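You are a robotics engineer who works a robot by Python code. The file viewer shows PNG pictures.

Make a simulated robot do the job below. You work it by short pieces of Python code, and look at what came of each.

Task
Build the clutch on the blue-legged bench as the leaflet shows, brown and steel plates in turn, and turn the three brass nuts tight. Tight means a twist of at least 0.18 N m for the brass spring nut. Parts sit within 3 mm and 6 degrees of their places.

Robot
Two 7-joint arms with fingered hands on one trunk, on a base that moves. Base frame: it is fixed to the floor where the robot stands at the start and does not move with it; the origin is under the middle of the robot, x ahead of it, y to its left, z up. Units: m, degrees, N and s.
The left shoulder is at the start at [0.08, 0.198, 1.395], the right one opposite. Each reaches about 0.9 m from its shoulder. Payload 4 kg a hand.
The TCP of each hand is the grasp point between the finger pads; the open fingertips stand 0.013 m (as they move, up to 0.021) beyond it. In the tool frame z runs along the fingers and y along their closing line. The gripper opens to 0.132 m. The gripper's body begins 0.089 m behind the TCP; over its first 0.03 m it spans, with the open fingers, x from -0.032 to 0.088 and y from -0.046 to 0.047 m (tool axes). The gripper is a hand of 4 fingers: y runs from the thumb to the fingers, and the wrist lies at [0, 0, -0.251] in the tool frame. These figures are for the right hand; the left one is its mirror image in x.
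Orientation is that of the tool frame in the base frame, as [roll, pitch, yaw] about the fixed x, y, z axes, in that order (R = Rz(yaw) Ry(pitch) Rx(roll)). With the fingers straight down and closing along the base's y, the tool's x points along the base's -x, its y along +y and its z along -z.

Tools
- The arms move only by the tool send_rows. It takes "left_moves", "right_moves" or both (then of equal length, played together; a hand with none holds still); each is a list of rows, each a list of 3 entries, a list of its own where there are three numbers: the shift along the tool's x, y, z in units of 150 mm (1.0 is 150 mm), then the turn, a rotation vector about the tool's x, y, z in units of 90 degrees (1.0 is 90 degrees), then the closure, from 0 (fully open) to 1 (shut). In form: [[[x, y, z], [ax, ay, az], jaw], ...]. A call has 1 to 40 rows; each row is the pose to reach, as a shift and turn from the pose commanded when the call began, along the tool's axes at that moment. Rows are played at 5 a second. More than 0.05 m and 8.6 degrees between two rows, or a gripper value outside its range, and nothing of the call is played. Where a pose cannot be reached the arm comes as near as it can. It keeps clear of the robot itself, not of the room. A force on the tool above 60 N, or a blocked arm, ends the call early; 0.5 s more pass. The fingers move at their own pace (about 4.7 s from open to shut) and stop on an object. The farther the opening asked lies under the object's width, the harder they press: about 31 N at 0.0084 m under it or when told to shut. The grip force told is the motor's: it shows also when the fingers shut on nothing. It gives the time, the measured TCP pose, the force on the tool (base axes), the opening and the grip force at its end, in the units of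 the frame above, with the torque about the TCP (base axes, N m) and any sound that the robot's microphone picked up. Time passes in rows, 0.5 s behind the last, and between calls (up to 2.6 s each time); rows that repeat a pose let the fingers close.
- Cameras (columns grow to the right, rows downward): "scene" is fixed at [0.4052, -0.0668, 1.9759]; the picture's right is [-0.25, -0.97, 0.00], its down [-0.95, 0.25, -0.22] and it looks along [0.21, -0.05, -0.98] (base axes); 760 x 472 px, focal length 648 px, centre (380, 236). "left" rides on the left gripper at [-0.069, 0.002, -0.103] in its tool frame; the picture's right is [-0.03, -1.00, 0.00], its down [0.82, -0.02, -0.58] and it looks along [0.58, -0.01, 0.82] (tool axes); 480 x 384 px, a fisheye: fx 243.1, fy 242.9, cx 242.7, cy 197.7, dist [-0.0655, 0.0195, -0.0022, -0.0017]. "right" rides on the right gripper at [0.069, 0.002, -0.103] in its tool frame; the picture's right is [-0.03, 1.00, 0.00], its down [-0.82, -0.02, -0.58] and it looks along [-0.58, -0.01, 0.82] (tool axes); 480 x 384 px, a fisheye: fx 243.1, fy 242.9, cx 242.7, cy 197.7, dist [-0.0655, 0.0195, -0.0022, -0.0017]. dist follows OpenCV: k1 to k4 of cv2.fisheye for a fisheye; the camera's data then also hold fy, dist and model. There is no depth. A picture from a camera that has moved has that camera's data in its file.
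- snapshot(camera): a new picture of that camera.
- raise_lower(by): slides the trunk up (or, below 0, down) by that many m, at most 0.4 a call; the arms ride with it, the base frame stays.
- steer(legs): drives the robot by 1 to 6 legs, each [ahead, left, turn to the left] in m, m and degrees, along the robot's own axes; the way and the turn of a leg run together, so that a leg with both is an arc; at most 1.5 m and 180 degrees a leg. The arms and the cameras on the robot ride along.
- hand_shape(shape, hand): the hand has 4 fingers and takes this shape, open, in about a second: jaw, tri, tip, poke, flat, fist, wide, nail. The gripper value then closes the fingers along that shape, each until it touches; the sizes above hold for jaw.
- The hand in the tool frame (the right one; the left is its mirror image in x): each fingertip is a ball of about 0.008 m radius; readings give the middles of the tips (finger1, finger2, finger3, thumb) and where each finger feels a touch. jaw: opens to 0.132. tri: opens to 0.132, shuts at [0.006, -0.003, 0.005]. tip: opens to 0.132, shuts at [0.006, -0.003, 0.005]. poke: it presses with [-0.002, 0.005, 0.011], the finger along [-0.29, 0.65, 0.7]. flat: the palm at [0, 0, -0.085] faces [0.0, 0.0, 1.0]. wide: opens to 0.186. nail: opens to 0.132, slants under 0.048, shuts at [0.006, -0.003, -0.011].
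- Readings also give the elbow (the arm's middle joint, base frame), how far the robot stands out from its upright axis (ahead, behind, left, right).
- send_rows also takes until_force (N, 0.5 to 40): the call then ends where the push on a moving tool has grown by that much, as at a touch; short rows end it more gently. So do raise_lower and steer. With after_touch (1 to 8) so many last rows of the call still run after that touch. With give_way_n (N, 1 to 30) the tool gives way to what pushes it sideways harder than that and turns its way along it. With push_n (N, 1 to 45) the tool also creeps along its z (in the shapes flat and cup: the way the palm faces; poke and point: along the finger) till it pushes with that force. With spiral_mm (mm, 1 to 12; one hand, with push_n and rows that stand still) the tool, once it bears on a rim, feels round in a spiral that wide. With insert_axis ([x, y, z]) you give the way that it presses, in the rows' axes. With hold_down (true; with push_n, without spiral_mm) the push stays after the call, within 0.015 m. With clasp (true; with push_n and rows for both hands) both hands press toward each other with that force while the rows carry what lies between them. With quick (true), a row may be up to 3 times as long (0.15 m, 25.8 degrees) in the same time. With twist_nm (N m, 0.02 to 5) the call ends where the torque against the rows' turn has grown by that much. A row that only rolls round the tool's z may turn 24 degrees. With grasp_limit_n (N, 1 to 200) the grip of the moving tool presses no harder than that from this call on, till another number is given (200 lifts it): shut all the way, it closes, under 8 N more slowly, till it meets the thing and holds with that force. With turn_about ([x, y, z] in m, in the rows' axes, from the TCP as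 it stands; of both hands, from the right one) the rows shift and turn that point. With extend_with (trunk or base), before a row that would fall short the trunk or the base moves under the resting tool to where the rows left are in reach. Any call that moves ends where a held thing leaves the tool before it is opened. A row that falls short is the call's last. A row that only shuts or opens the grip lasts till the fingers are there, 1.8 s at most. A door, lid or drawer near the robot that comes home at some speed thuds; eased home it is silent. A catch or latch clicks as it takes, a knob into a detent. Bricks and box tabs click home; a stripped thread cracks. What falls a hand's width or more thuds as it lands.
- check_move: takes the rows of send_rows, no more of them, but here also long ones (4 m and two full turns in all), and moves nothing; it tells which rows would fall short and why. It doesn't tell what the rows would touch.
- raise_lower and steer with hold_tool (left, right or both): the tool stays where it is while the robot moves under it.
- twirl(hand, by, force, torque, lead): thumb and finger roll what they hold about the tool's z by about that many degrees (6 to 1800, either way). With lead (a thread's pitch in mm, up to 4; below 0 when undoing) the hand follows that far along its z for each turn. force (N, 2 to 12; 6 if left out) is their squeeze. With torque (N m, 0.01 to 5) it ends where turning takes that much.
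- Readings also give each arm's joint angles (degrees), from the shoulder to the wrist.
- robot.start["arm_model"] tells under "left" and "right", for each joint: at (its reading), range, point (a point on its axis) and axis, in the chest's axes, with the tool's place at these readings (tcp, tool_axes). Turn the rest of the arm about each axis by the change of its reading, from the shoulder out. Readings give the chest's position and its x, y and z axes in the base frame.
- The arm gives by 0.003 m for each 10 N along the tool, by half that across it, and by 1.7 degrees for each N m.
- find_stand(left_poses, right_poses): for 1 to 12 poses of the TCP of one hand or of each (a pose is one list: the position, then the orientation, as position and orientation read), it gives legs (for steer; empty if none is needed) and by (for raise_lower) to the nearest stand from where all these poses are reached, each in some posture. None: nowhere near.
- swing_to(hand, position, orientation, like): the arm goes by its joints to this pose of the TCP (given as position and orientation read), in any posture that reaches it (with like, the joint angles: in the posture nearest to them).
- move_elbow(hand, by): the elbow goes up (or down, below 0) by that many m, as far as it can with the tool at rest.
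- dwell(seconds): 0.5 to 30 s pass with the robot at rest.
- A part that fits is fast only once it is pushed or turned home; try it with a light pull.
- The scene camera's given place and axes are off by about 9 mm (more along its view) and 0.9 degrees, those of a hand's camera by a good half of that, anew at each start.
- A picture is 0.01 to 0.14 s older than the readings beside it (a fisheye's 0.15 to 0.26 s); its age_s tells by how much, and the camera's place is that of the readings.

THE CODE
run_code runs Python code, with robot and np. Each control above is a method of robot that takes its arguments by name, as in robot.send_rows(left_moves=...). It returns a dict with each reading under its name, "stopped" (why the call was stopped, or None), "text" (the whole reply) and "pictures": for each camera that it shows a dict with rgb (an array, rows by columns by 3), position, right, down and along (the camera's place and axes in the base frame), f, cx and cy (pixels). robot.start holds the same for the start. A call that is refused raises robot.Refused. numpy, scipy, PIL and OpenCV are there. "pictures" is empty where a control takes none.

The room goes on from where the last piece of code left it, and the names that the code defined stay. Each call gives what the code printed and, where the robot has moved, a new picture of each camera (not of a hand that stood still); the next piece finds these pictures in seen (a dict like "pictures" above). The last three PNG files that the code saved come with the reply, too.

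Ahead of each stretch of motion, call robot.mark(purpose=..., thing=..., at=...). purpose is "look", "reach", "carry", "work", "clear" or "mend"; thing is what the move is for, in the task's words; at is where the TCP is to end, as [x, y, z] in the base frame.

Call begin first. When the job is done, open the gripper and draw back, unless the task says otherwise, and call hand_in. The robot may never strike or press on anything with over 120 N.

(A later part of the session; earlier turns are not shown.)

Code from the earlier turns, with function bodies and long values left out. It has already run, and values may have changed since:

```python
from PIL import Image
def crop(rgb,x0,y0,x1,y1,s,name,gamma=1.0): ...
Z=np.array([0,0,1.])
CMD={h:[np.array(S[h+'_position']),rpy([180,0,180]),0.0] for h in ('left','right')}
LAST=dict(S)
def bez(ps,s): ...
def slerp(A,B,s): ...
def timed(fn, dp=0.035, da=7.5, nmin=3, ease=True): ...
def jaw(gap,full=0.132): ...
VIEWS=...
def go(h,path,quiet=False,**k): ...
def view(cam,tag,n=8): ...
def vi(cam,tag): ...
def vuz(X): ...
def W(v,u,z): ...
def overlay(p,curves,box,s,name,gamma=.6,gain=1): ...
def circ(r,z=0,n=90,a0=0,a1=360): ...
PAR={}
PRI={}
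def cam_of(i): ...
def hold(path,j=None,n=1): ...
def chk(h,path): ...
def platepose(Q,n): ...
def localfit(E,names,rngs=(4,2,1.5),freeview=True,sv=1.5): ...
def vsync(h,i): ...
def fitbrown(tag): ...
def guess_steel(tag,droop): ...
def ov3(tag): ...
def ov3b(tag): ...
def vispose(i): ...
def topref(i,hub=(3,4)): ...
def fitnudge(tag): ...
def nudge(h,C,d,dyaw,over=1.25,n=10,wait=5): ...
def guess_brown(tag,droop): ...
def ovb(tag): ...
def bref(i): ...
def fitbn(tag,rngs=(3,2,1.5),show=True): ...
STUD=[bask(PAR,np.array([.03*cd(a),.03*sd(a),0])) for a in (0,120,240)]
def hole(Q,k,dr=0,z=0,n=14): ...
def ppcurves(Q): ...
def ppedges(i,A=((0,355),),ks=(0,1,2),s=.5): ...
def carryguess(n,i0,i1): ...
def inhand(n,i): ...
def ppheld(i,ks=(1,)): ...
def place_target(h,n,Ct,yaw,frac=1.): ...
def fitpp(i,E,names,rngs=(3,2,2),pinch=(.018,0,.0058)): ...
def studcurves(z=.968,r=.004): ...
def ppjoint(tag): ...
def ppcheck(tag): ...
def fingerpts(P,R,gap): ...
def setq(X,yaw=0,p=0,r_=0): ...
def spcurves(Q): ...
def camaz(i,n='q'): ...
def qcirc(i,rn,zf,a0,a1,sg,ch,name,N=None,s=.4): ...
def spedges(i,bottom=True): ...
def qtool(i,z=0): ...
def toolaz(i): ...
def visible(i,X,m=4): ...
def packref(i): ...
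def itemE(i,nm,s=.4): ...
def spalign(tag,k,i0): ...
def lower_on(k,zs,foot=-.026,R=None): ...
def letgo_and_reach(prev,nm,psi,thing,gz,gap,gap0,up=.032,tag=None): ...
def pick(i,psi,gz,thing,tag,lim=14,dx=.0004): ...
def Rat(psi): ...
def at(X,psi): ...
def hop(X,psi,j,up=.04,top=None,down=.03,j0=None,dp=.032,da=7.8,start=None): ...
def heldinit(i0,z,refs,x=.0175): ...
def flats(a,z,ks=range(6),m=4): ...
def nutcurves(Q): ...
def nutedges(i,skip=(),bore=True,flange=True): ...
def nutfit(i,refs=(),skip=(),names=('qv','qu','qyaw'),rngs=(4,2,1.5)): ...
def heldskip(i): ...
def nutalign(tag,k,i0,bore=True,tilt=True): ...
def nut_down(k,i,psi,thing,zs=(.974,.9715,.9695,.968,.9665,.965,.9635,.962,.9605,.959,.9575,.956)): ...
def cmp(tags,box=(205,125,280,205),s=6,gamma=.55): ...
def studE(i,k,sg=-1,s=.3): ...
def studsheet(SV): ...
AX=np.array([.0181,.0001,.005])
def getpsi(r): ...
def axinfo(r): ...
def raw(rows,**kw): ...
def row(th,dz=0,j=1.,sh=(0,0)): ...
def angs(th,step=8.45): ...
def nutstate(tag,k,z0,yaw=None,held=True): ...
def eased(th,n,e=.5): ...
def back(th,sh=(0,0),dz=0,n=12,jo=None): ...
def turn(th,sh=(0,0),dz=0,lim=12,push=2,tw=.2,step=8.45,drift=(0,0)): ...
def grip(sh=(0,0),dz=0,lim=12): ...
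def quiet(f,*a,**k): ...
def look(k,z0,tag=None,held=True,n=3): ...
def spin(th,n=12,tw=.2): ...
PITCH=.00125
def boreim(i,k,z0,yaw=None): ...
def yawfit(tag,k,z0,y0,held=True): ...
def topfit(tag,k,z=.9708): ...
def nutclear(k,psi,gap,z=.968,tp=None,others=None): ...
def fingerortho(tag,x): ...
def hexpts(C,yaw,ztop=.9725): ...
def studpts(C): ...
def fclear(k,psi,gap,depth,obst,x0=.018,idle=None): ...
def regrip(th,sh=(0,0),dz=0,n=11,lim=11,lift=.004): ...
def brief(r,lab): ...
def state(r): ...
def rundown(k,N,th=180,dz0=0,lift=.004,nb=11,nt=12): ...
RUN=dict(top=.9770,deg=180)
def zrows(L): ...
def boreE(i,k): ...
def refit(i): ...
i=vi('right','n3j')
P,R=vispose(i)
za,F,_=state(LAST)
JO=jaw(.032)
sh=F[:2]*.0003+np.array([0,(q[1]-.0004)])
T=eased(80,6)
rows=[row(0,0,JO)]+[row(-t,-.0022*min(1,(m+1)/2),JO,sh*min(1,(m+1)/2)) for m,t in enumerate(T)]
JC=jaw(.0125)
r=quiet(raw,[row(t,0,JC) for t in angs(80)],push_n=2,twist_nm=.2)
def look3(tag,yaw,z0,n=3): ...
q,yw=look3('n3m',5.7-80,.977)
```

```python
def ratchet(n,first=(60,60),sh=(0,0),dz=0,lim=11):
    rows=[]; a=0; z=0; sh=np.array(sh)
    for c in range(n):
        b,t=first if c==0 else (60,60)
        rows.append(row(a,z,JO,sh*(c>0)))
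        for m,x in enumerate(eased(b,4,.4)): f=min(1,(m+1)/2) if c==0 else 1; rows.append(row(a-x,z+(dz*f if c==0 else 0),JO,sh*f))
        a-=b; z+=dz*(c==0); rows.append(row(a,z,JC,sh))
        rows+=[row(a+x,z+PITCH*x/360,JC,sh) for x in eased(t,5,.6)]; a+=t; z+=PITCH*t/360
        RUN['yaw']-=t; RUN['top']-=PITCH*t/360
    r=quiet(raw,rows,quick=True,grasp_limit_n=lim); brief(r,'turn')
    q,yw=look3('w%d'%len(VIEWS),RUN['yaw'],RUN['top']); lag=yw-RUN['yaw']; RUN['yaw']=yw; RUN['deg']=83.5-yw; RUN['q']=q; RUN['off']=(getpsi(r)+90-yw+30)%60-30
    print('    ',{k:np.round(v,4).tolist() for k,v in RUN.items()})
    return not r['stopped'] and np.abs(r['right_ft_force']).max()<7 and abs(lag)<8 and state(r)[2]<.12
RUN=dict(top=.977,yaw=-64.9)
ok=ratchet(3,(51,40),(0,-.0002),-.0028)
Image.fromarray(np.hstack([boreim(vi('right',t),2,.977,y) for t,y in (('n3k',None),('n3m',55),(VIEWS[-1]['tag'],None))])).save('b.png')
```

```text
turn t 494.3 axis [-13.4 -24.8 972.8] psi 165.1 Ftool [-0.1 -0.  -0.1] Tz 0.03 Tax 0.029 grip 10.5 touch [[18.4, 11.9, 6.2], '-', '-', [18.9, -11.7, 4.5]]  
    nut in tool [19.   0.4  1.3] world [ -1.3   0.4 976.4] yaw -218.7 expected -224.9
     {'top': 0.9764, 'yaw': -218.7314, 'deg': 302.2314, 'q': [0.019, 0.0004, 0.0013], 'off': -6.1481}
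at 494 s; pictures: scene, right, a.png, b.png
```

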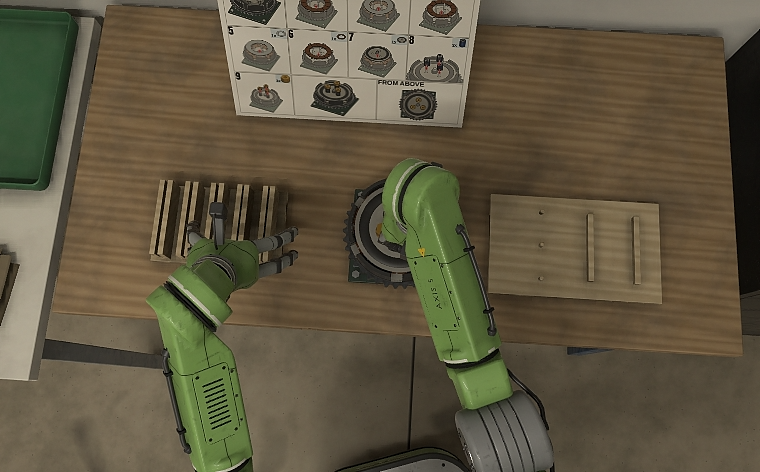

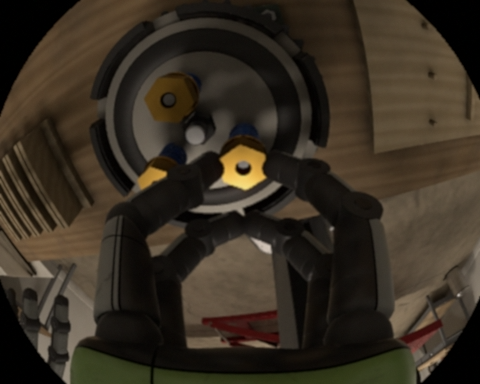

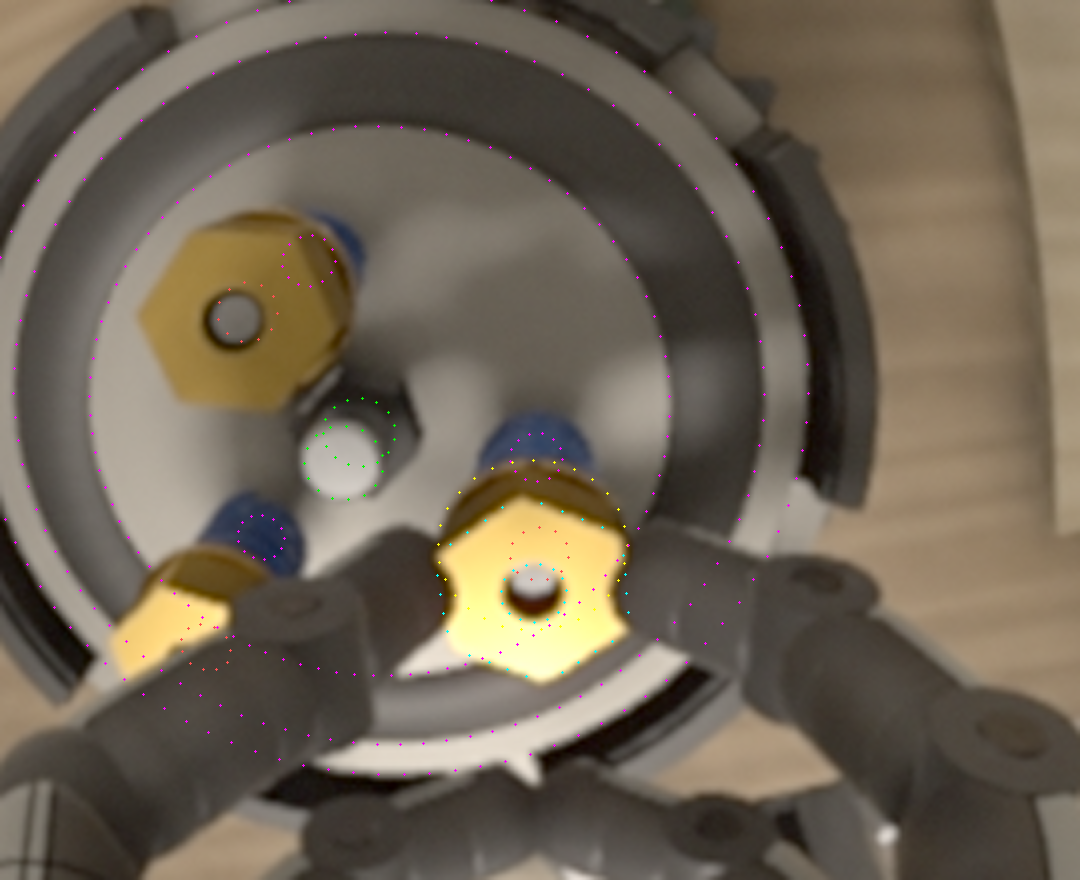

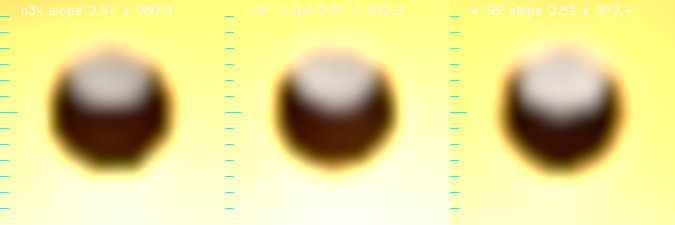

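```python
tags=[]
for c in range(6):
    e=(RUN['q']-np.array([.0189,.0004,.0012]))*.5; F=state(LAST)[1]
    ok=ratchet(3,(60,60),e[:2]+F[:2]*.0002,e[2]); tags.append(VIEWS[-1]['tag'])
    if not ok or abs(RUN['off'])>13: break
Image.fromarray(np.hstack([boreim(vi('right',t),2,.975,None) for t in tags])).save('b.png')
```

```text
turn t 505.6 axis [-13.3 -24.9 972.4] psi 165.1 Ftool [ 1.6 -1.8  0.4] Tz 0.06 Tax 0.028 grip 10.7 touch [[18.5, 12.2, 4.5], '-', '-', [19.3, -11.8, 5.1]]  
    nut in tool [18.5  0.4  2. ] world [ -0.6   0.4 975.8] yaw -397.7 expected -398.7
     {'top': 0.9758, 'yaw': -397.7123, 'deg': 481.2123, 'q': [0.0185, 0.0004, 0.002], 'off': -7.1675}
turn t 517.4 axis [-13.8 -26.3 970.6] psi 165.2 Ftool [ 1.  -1.4 -0.3] Tz 0.08 Tax 0.055 grip 10.0 touch [[17.7, 12.4, 5.3], '-', '-', [19.2, -12.1, 6.2]]  
    nut in tool [18.4  0.4  1.3] world [ -1.5   0.7 975.2] yaw -577.1 expected -577.7
     {'top': 0.9752, 'yaw': -577.0749, 'deg': 660.5749, 'q': [0.0184, 0.0004, 0.0013], 'off': -7.7052}
turn t 528.7 axis [-14.3 -26.1 969.8] psi 165.0 Ftool [ 1.6 -0.1  0.3] Tz 0.08 Tax 0.078 grip 10.7 touch [[18.1, 11.3, 4.4], '-', '-', [19.7, -11.2, 5.0]]  
    nut in tool [18.3  0.3  0.6] world [ -0.5   0.2 974.6] yaw -757.1 expected -757.1
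     {'top': 0.9746, 'yaw': -757.1431, 'deg': 840.6431, 'q': [0.0183, 0.0003, 0.0006], 'off': -7.8369}
turn t 540.5 axis [-14.8 -26.3 969.9] psi 165.1 Ftool [-0.6 -1.3  1. ] Tz 0.02 Tax -0.003 grip 9.0 touch [[17.9, 11.4, 5.1], '-', '-', [18.5, -10.5, 6.2]]  
    nut in tool [19.3  0.5  1.9] world [ -0.7   0.4 973.9] yaw -937.2 expected -937.1
     {'top': 0.9739, 'yaw': -937.2183, 'deg': 1020.7183, 'q': [0.0193, 0.0005, 0.0019], 'off': -7.6618}
turn t 552.2 axis [-13.6 -25.5 969.5] psi 164.9 Ftool [0.8 0.8 0.9] Tz 0.02 Tax 0.034 grip 10.9 touch [[18.4, 12.0, 5.5], '-', '-', [19.4, -11.4, 5.2]]  
    nut in tool [18.4  0.6  0.9] world [ -1.    0.5 973.3] yaw -1116.3 expected -1117.2
     {'top': 0.9733, 'yaw': -1116.3292, 'deg': 1199.8292, 'q': [0.0184, 0.0006, 0.0009], 'off': -8.7506}
turn t 563.4 axis [-13.1 -25.7 969.2] psi 165.1 Ftool [ 0.9 -0.7 -0.2] Tz 0.03 Tax 0.017 grip 10.6 touch [[17.6, 11.9, 4.9], '-', '-', [18.1, -12.1, 5.1]]  
    nut in tool [17.9  0.7  1.3] world [ -1.3   0.6 972.7] yaw -1296.6 expected -1296.3
     {'top': 0.9727, 'yaw': -1296.5721, 'deg': 1380.0721, 'q': [0.0179, 0.0007, 0.0013], 'off': -8.3081}
at 563 s; pictures: scene, right, a.png, b.png
```

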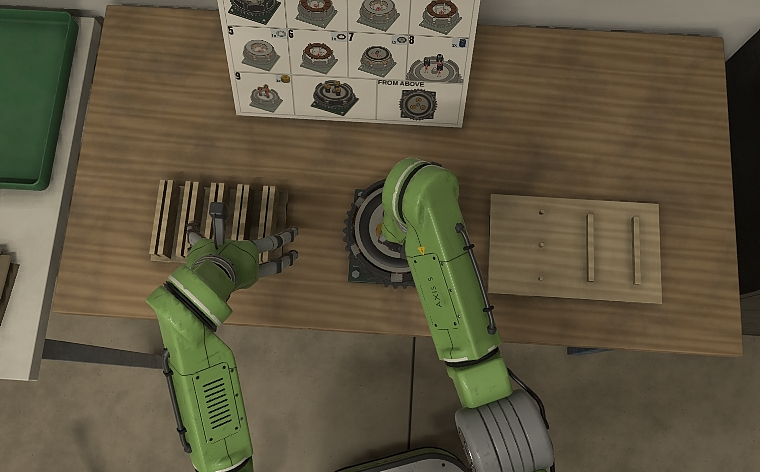

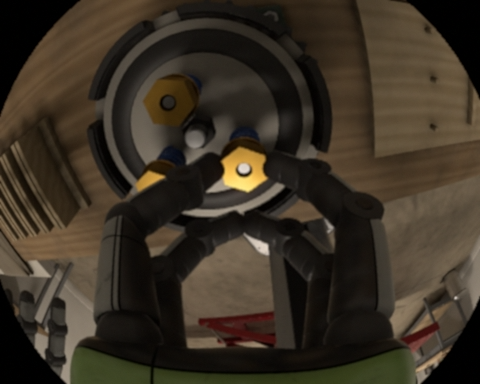

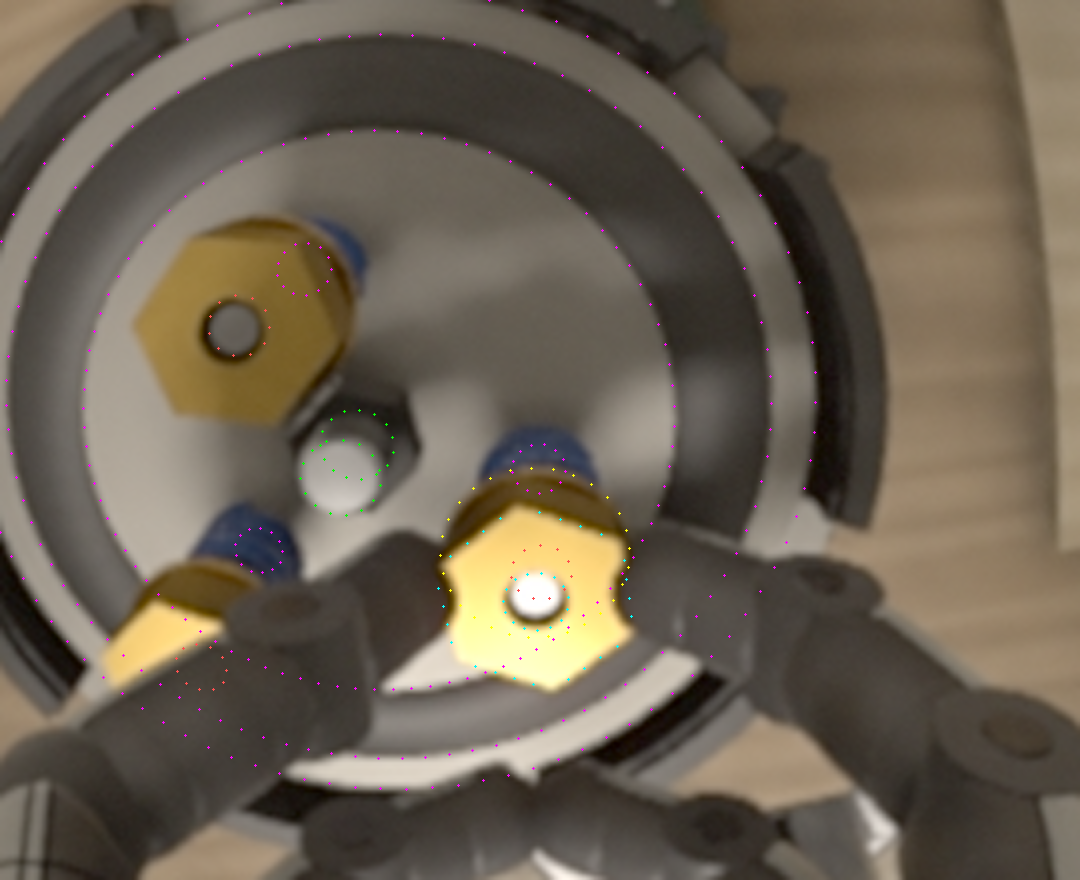

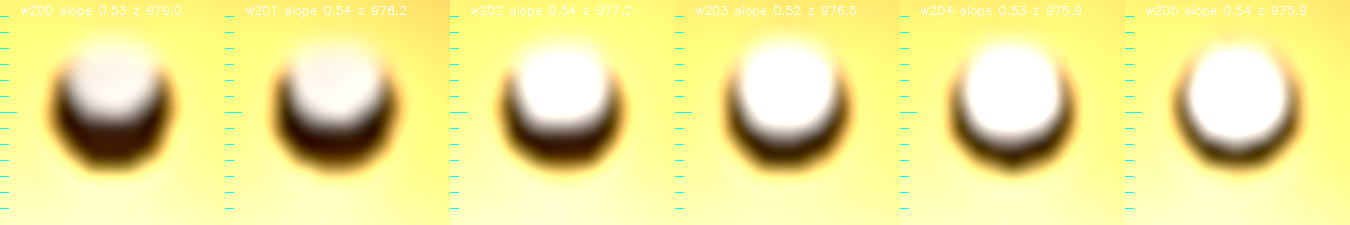

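```python
e=(RUN['q']-np.array([.0189,.0004,.0008]))*.5
ok=ratchet(1,(67,69),e[:2],e[2]); assert ok
def firm(TH,tw):
    e=(RUN['q']-np.array([.0189,.0004,.0003]))*.6; F=state(LAST)[1]; b=60-RUN['off']
    r=regrip(b,e[:2]+F[:2]*.0002,e[2],5,lim=24,lift=0); assert not r['stopped'] and np.abs(r['right_ft_force']).max()<7 and r['right_gripper_force']>18
    p0=getpsi(r)%360; TH=[t for t in TH if p0-t>160]
    r=quiet(raw,[row(t,PITCH*t/360) for t in TH],twist_nm=tw); brief(r,'tight'); d=p0-getpsi(r)%360; RUN['top']-=PITCH*d/360
    q,yw=look3('w%d'%len(VIEWS),RUN['yaw']-d+3,RUN['top'],6); RUN.update(yaw=yw,deg=83.5-yw,q=q,off=(getpsi(r)+90-yw+30)%60-30); print('    ',{k:np.round(v,4).tolist() for k,v in RUN.items()})
    return r
r=firm(np.arange(5,61,5.),.2)
if not r['stopped'] and state(r)[2]<.15: r=firm([4,8,12,16,19]+list(np.arange(22,62,2.)),.26)
```

```text
turn t 567.7 axis [-14.9 -25.8 968.2] psi 163.1 Ftool [ 1.3  0.7 -0.1] Tz 0.0 Tax 0.012 grip 10.9 touch [[17.9, 11.6, 5.0], '-', '-', [18.6, -10.7, 4.2]]  
    nut in tool [19.2  0.6  0.9] world [ -0.4   0.1 972.5] yaw -1364.6 expected -1365.6
     {'top': 0.9725, 'yaw': -1364.6184, 'deg': 1448.1184, 'q': [0.0192, 0.0006, 0.0009], 'off': -2.2613}
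grip t 572.4 axis [-13.7 -26.1 967.1] psi -134.4 Ftool [-0.6  0.8  0.8] Tz -0.02 Tax -0.005 grip 24.2 touch [[17.7, 10.3, 4.3], '-', '-', [18.5, -12.0, 4.0]]  
tight t 575.2 axis [-14.4 -27.3 965.4] psi 165.4 Ftool [ 0.6  0.9 -1. ] Tz 0.02 Tax 0.037 grip 23.9 touch [[17.9, 10.7, 4.5], '-', '-', [17.4, -11.6, 4.1]]  
    nut in tool [19.  -0.2  0.3] world [ -1.4   0.7 972.2] yaw -1422.9 expected -1421.8
     {'top': 0.9722, 'yaw': -1422.8605, 'deg': 1506.3605, 'q': [0.019, -0.0002, 0.0003], 'off': -1.7195}
grip t 579.6 axis [-13.8 -25.8 966.6] psi -132.9 Ftool [0.2 0.4 2.2] Tz 0.02 Tax 0.027 grip 23.9 touch [[17.9, 11.2, 5.1], '-', '-', [18.2, -11.7, 3.2]]  
tight t 588.3 axis [-13.2 -27.3 965.6] psi 167.8 Ftool [ 0.9  1.2 -0. ] Tz 0.24 Tax 0.262 grip 23.8 touch [[17.9, 11.9, 4.2], '-', '-', [18.9, -12.1, 4.4]] stopped in row 25 (right hand): the torque grew by the amount asked; the commanded pose is now the measured one 
    nut in tool [18.1  0.1 -0.3] world [ -0.5   0.3 972. ] yaw -1472.3 expected -1479.2
     {'top': 0.972, 'yaw': -1472.3165, 'deg': 1555.8165, 'q': [0.0181, 0.0001, -0.0003], 'off': -9.8635}
at 588 s; pictures: scene, right, a.png
```

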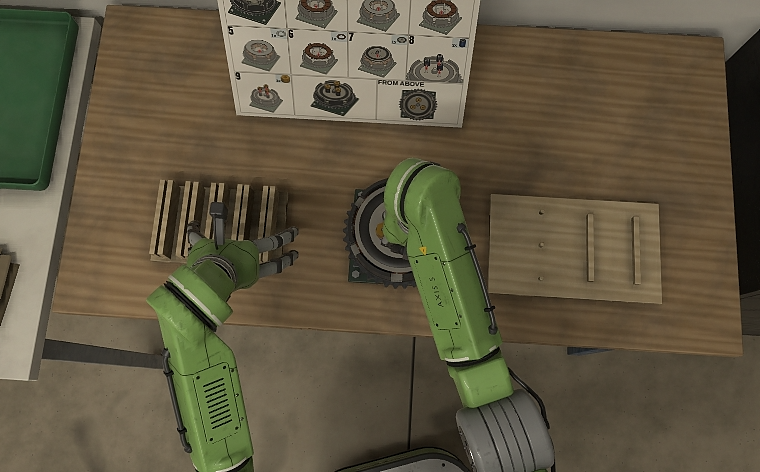

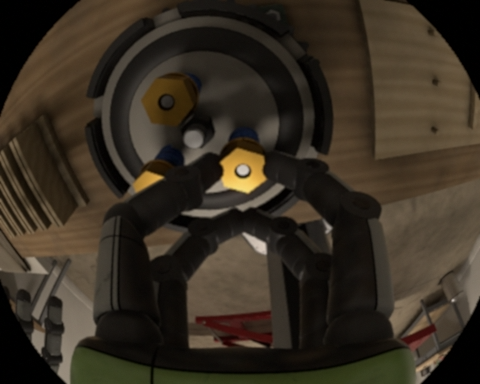

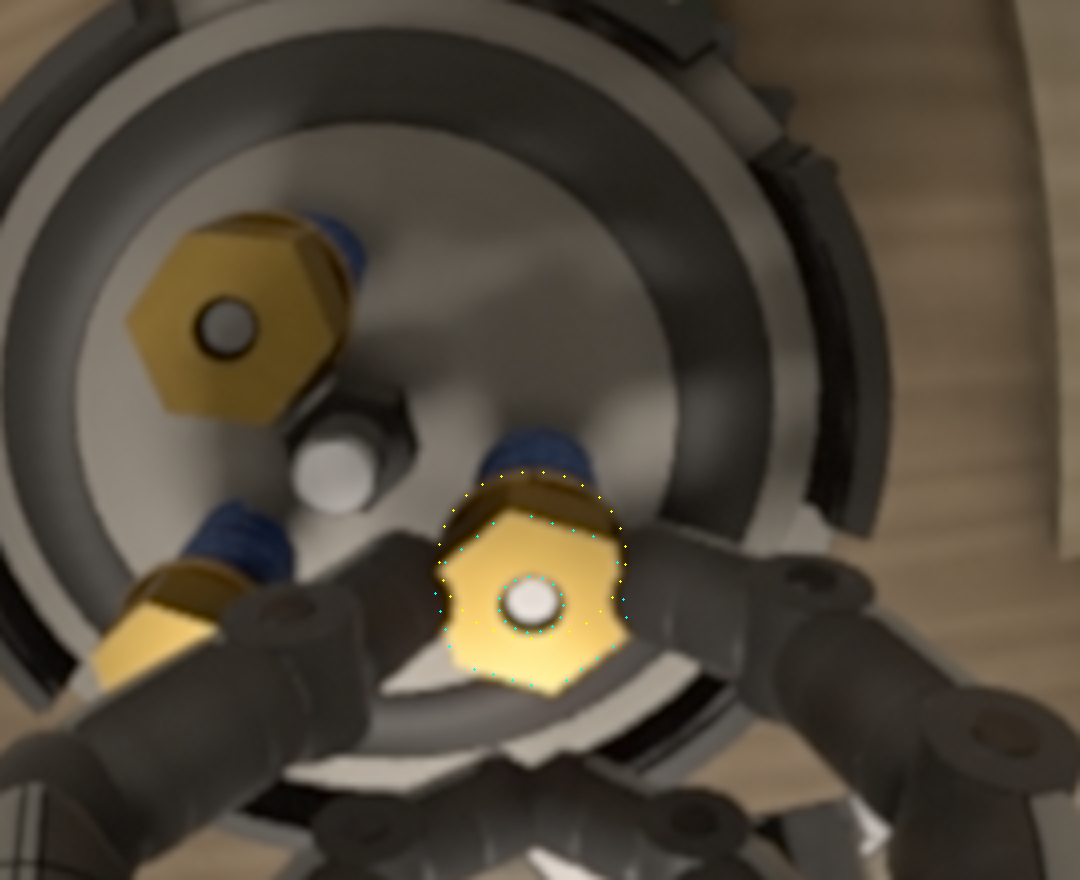

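```python
r=raw([row(t) for t in (1.5,3,3)],twist_nm=.12); brief(r,'tight')
q,yw=look3('n3t',RUN['yaw'],RUN['top'],6)
```

```text
t 589.4 stop: None | axis [-13.1 -26.5 966.6] psi 165.2 F [ 3.3 -1.6 -0.1] T [ 0.04 -0.02  0.25] Tax [ 0.047 -0.005  0.242] gap 0.0134 grip 24.2 touch [[0.0172, 0.0104, 0.0049], None, None, [0.0181, -0.0118, 0.0031]] q7 -105.1
   > right joints allow a turn about the tool's z of: [290.0, -80.0]
tight t 589.4 axis [-13.1 -26.5 966.6] psi 165.2 Ftool [ 3.6 -0.4  0.1] Tz 0.25 Tax 0.242 grip 24.2 touch [[17.2, 10.4, 4.9], '-', '-', [18.1, -11.8, 3.1]]  
    nut in tool [17.8  0.1 -0.4] world [ -0.5   0.2 972. ] yaw -1472.5 expected -1472.3
at 589 s; pictures: scene, a.png
```

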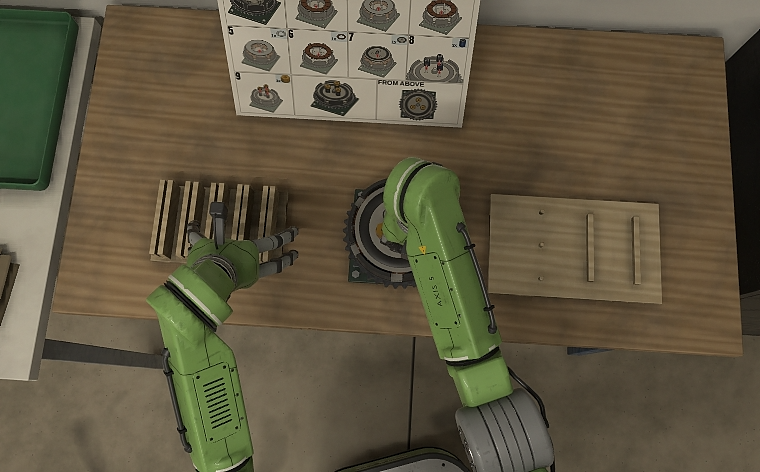

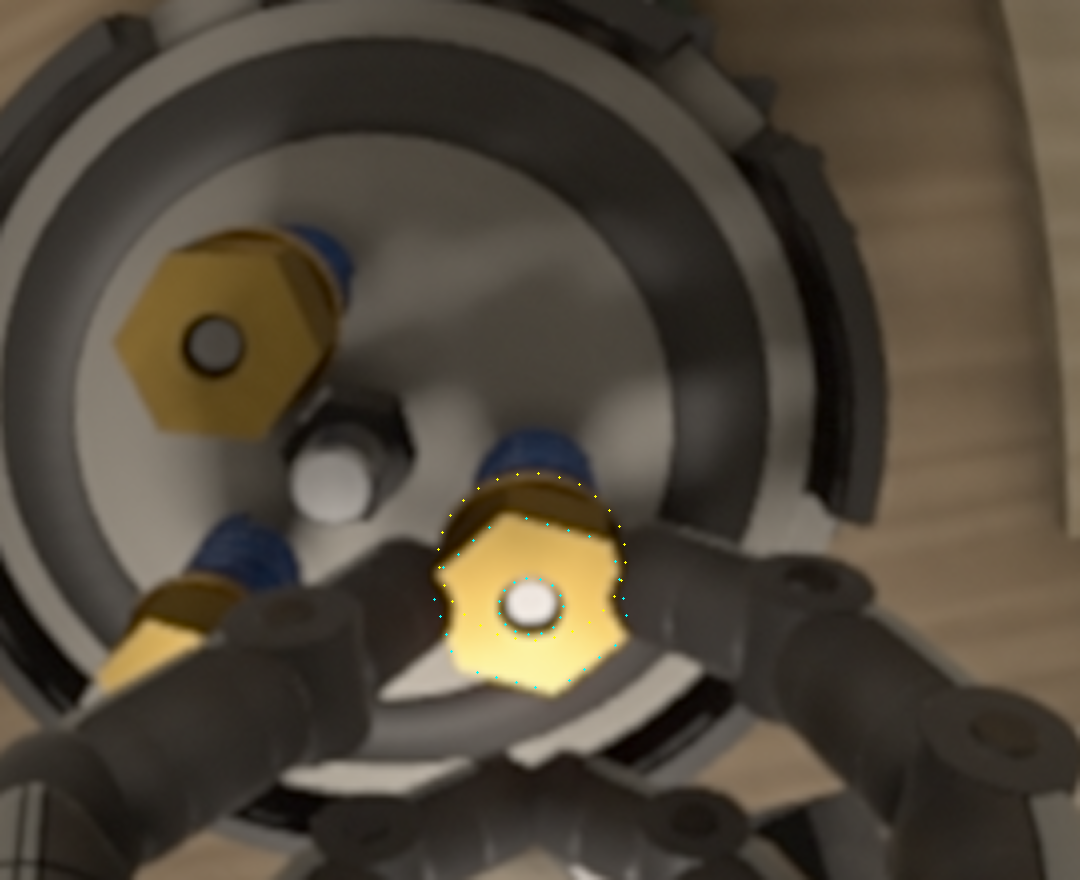

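```python
i=vi('right','n3t'); vsync('right',i); P,R,_=CMD['right']
Pe=W(.60,-.09,1.05); Re=Rat(150)
robot.mark(purpose='clear',thing='third brass nut',at=[float(x) for x in Pe])
r=go('right',[(P,R,jaw(.032))],quiet=True); print(r['right_finger_gap'],r.get('right_touch')); assert r['right_finger_gap']>.028
st=(P+Z*.03,R,jaw(.032))
pr=[(P+Z*.006,R,jaw(.032)),(P+Z*.016,R,jaw(.032)),st]+timed(lambda s:(bez([st[0],np.r_[P[:2],1.05],Pe],s),slerp(R,Re,s),0.),dp=.02)
pr+=hold(pr,0.,2)
c=chk('right',pr); assert c['text'].startswith('every')
r=go('right',pr)
view('right','end'); view('left','end'); view('scene','end')
crop(VIEWS[vi('left','end')]['p']['rgb'],380,70,480,220,7,'a.png',.7)
crop(VIEWS[vi('scene','end')]['p']['rgb'],330,70,480,300,5,'b.png',.8)
crop(VIEWS[vi('right','end')]['p']['rgb'],0,0,480,384,2,'c.png',.7)
```

```text
0.0318 None
every row is in reach
t 594.3 stopped: None | pos [ 0.5427 -0.2724  1.0497] err mm [ 0.4 -0.4 -0.3] rot err [-0.22 -0.06 -0.78]
  F [0.6, 0.3, 0.7] T [0.02, 0.01, 0.0] gap 0.1318 grip 0.1 q [9.2, 2.4, 90.4, 22.3, 115.5, 153.1, -115.0] chest z 1.3293
  tips [[0.0188, 0.0741, 0.0053], [-0.0175, 0.074, 0.0059], [-0.0181, -0.0731, 0.0065], [0.0178, -0.0742, 0.0063]]
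   {'left_mean force': [0.05, 0.45, -0.11], 'right_mean force': [-0.29, -0.35, -0.03], "right joints allow a turn about the tool's z of": [290.0, -60.0]}
at 594 s; pictures: scene, right, a.png, b.png, c.png
```

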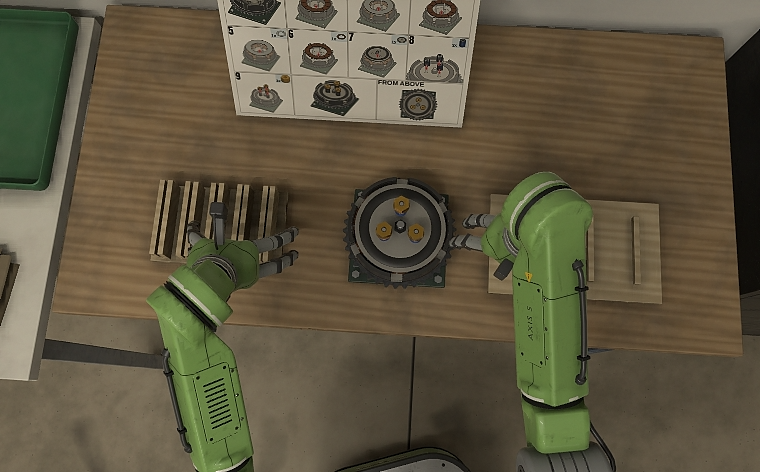

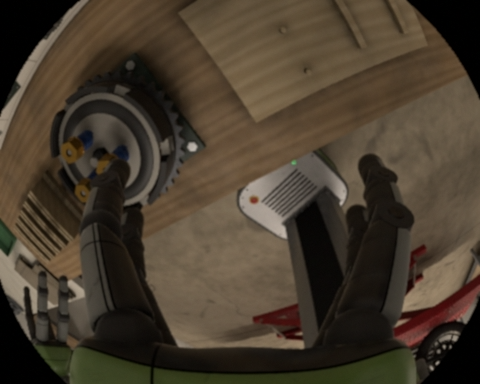

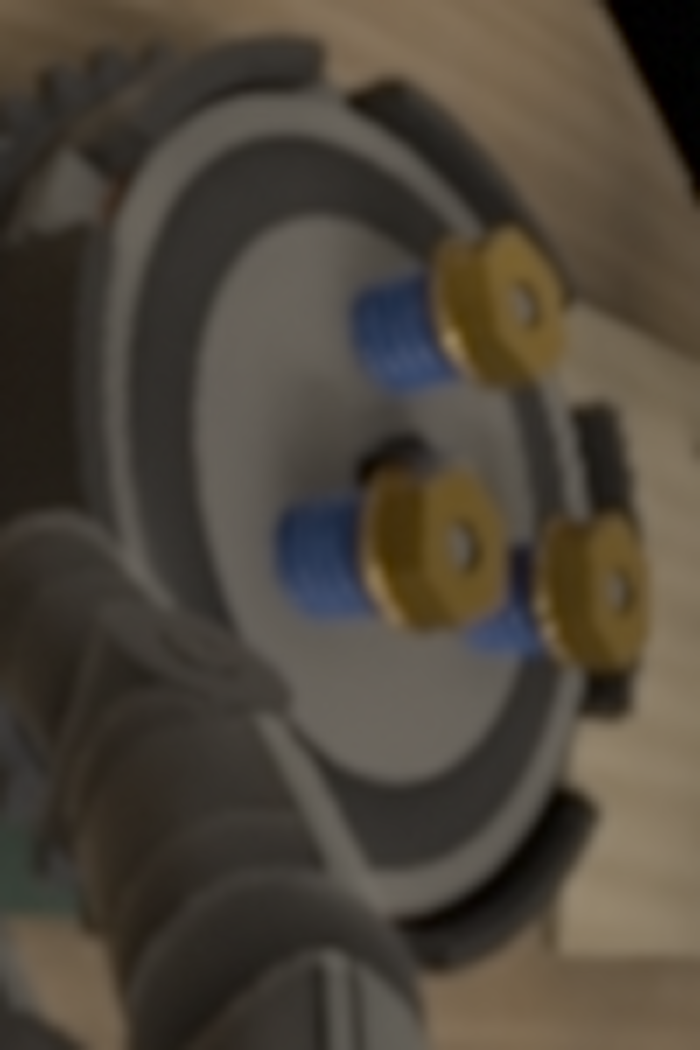

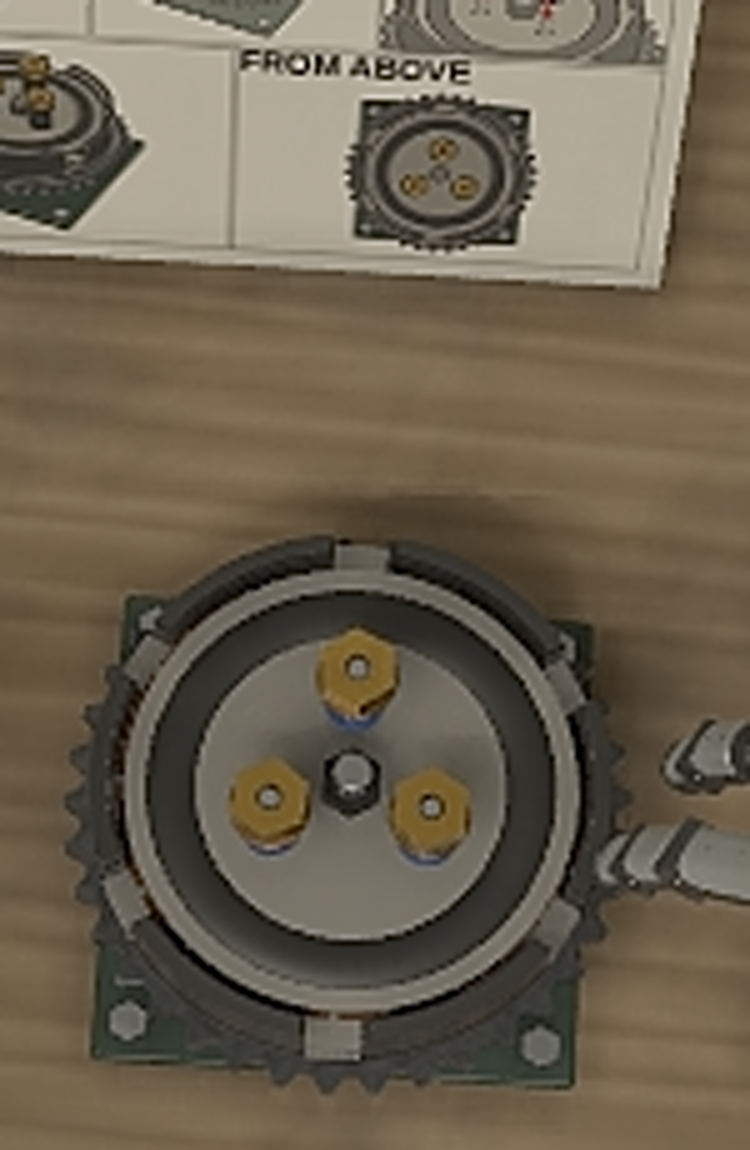

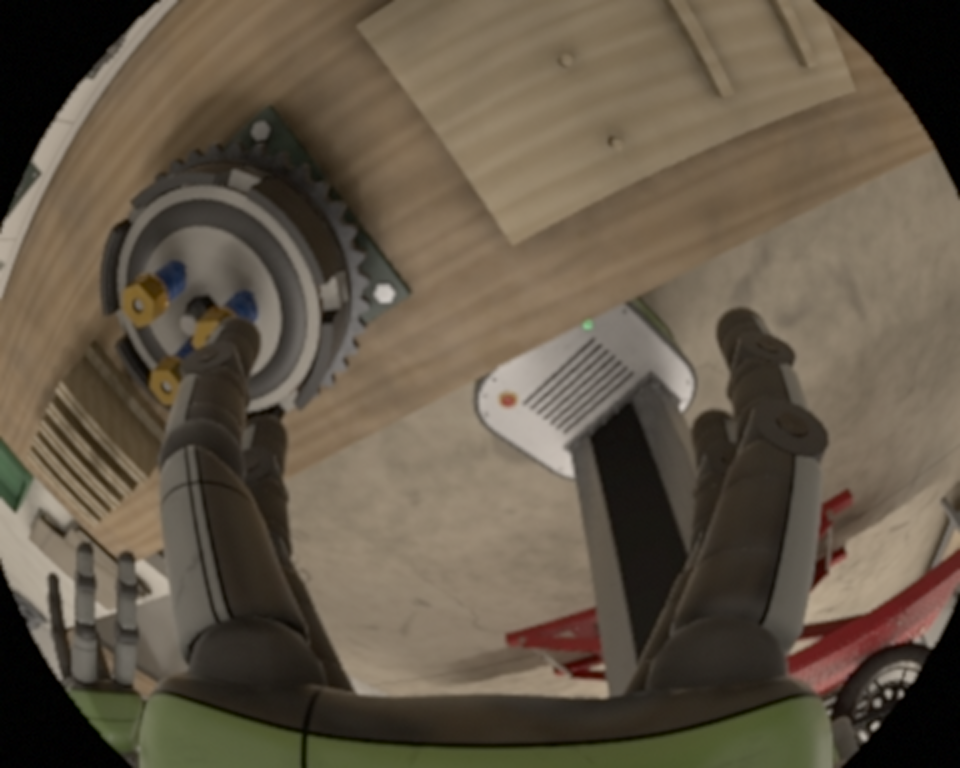

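```python
def freenut(tag,k,y0):
    i=vi('right',tag); setq(STUD[k]+Z*.9725,y0); PRI['qyaw']=(y0,20); quiet(localfit,nutedges(i,(),flange=False),['qv','qu','qyaw'],(3,2,1.5),freeview=False); return round(PAR['qyaw'],1)
print('nut1 (33.5):',[freenut(t,0,33.5) for t in('n2c','n2d','n3h','n3l','n3t')])
print('nut2 (21.5):',[freenut(t,1,21.5) for t in('n3h','n3j','n3l')])
i=vi('scene','end'); c=cam_of(i); cur=[]
for k,y in enumerate((33.5,21.5,-1472.5)):
    setq(STUD[k]+Z*.9725,y); cur.append(nutcurves(PAR)[0])
overlay(c,cur,(365,185,435,250),14,'a.png',.8,1.)
a=robot.start['pictures']['scene']['rgb']; b=np.clip(VIEWS[i]['p']['rgb'],0,255).astype(np.uint8)
Image.fromarray(np.vstack([a,b])).save('b.png')
```

```text
nut1 (33.5): [np.float64(34.8), np.float64(34.4), np.float64(34.8), np.float64(35.0), np.float64(35.2)]
nut2 (21.5): [np.float64(23.6), np.float64(23.3), np.float64(23.4)]
at 594 s; pictures: a.png, b.png
```

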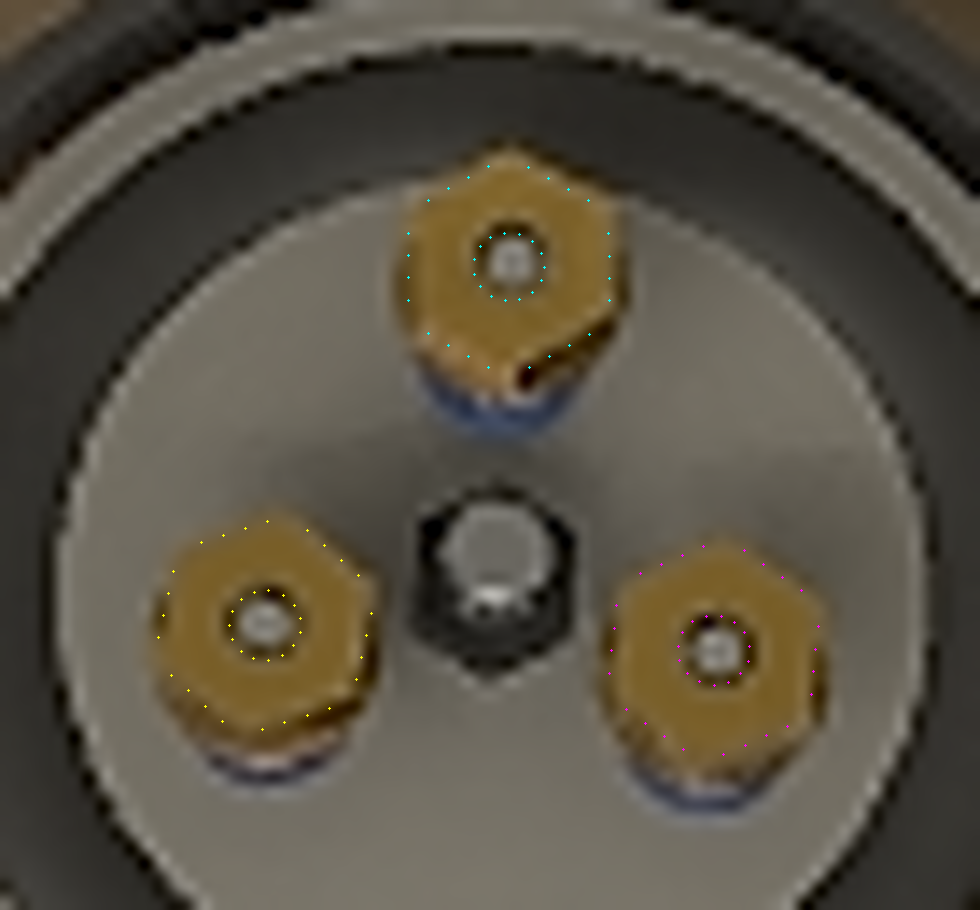

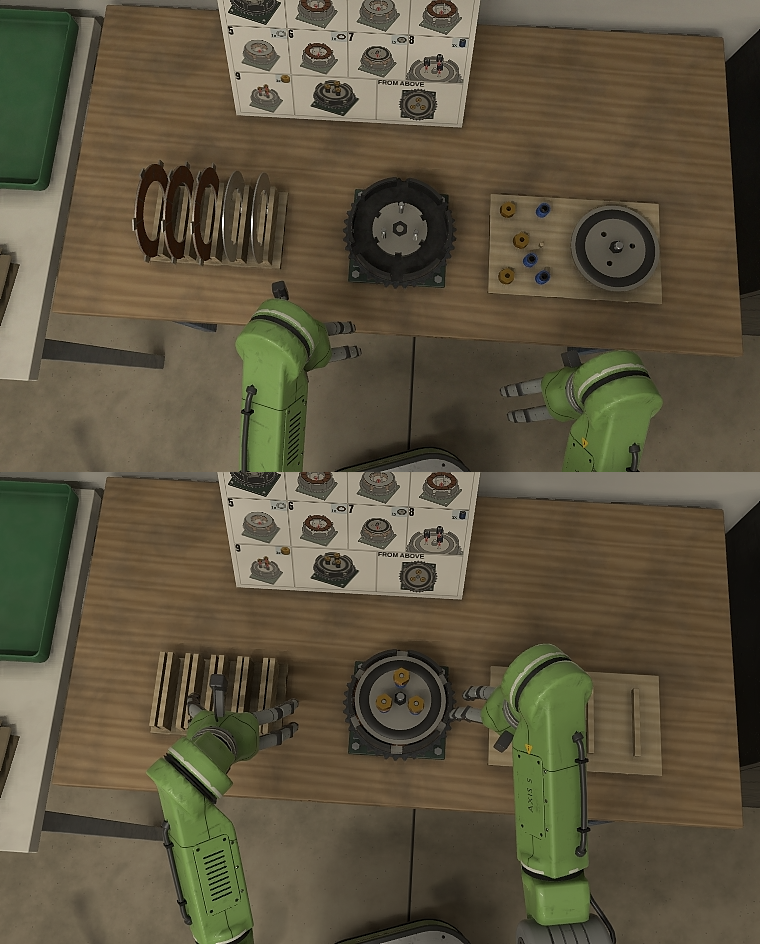

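Request:
hand_in()

```text
Handed in.
```

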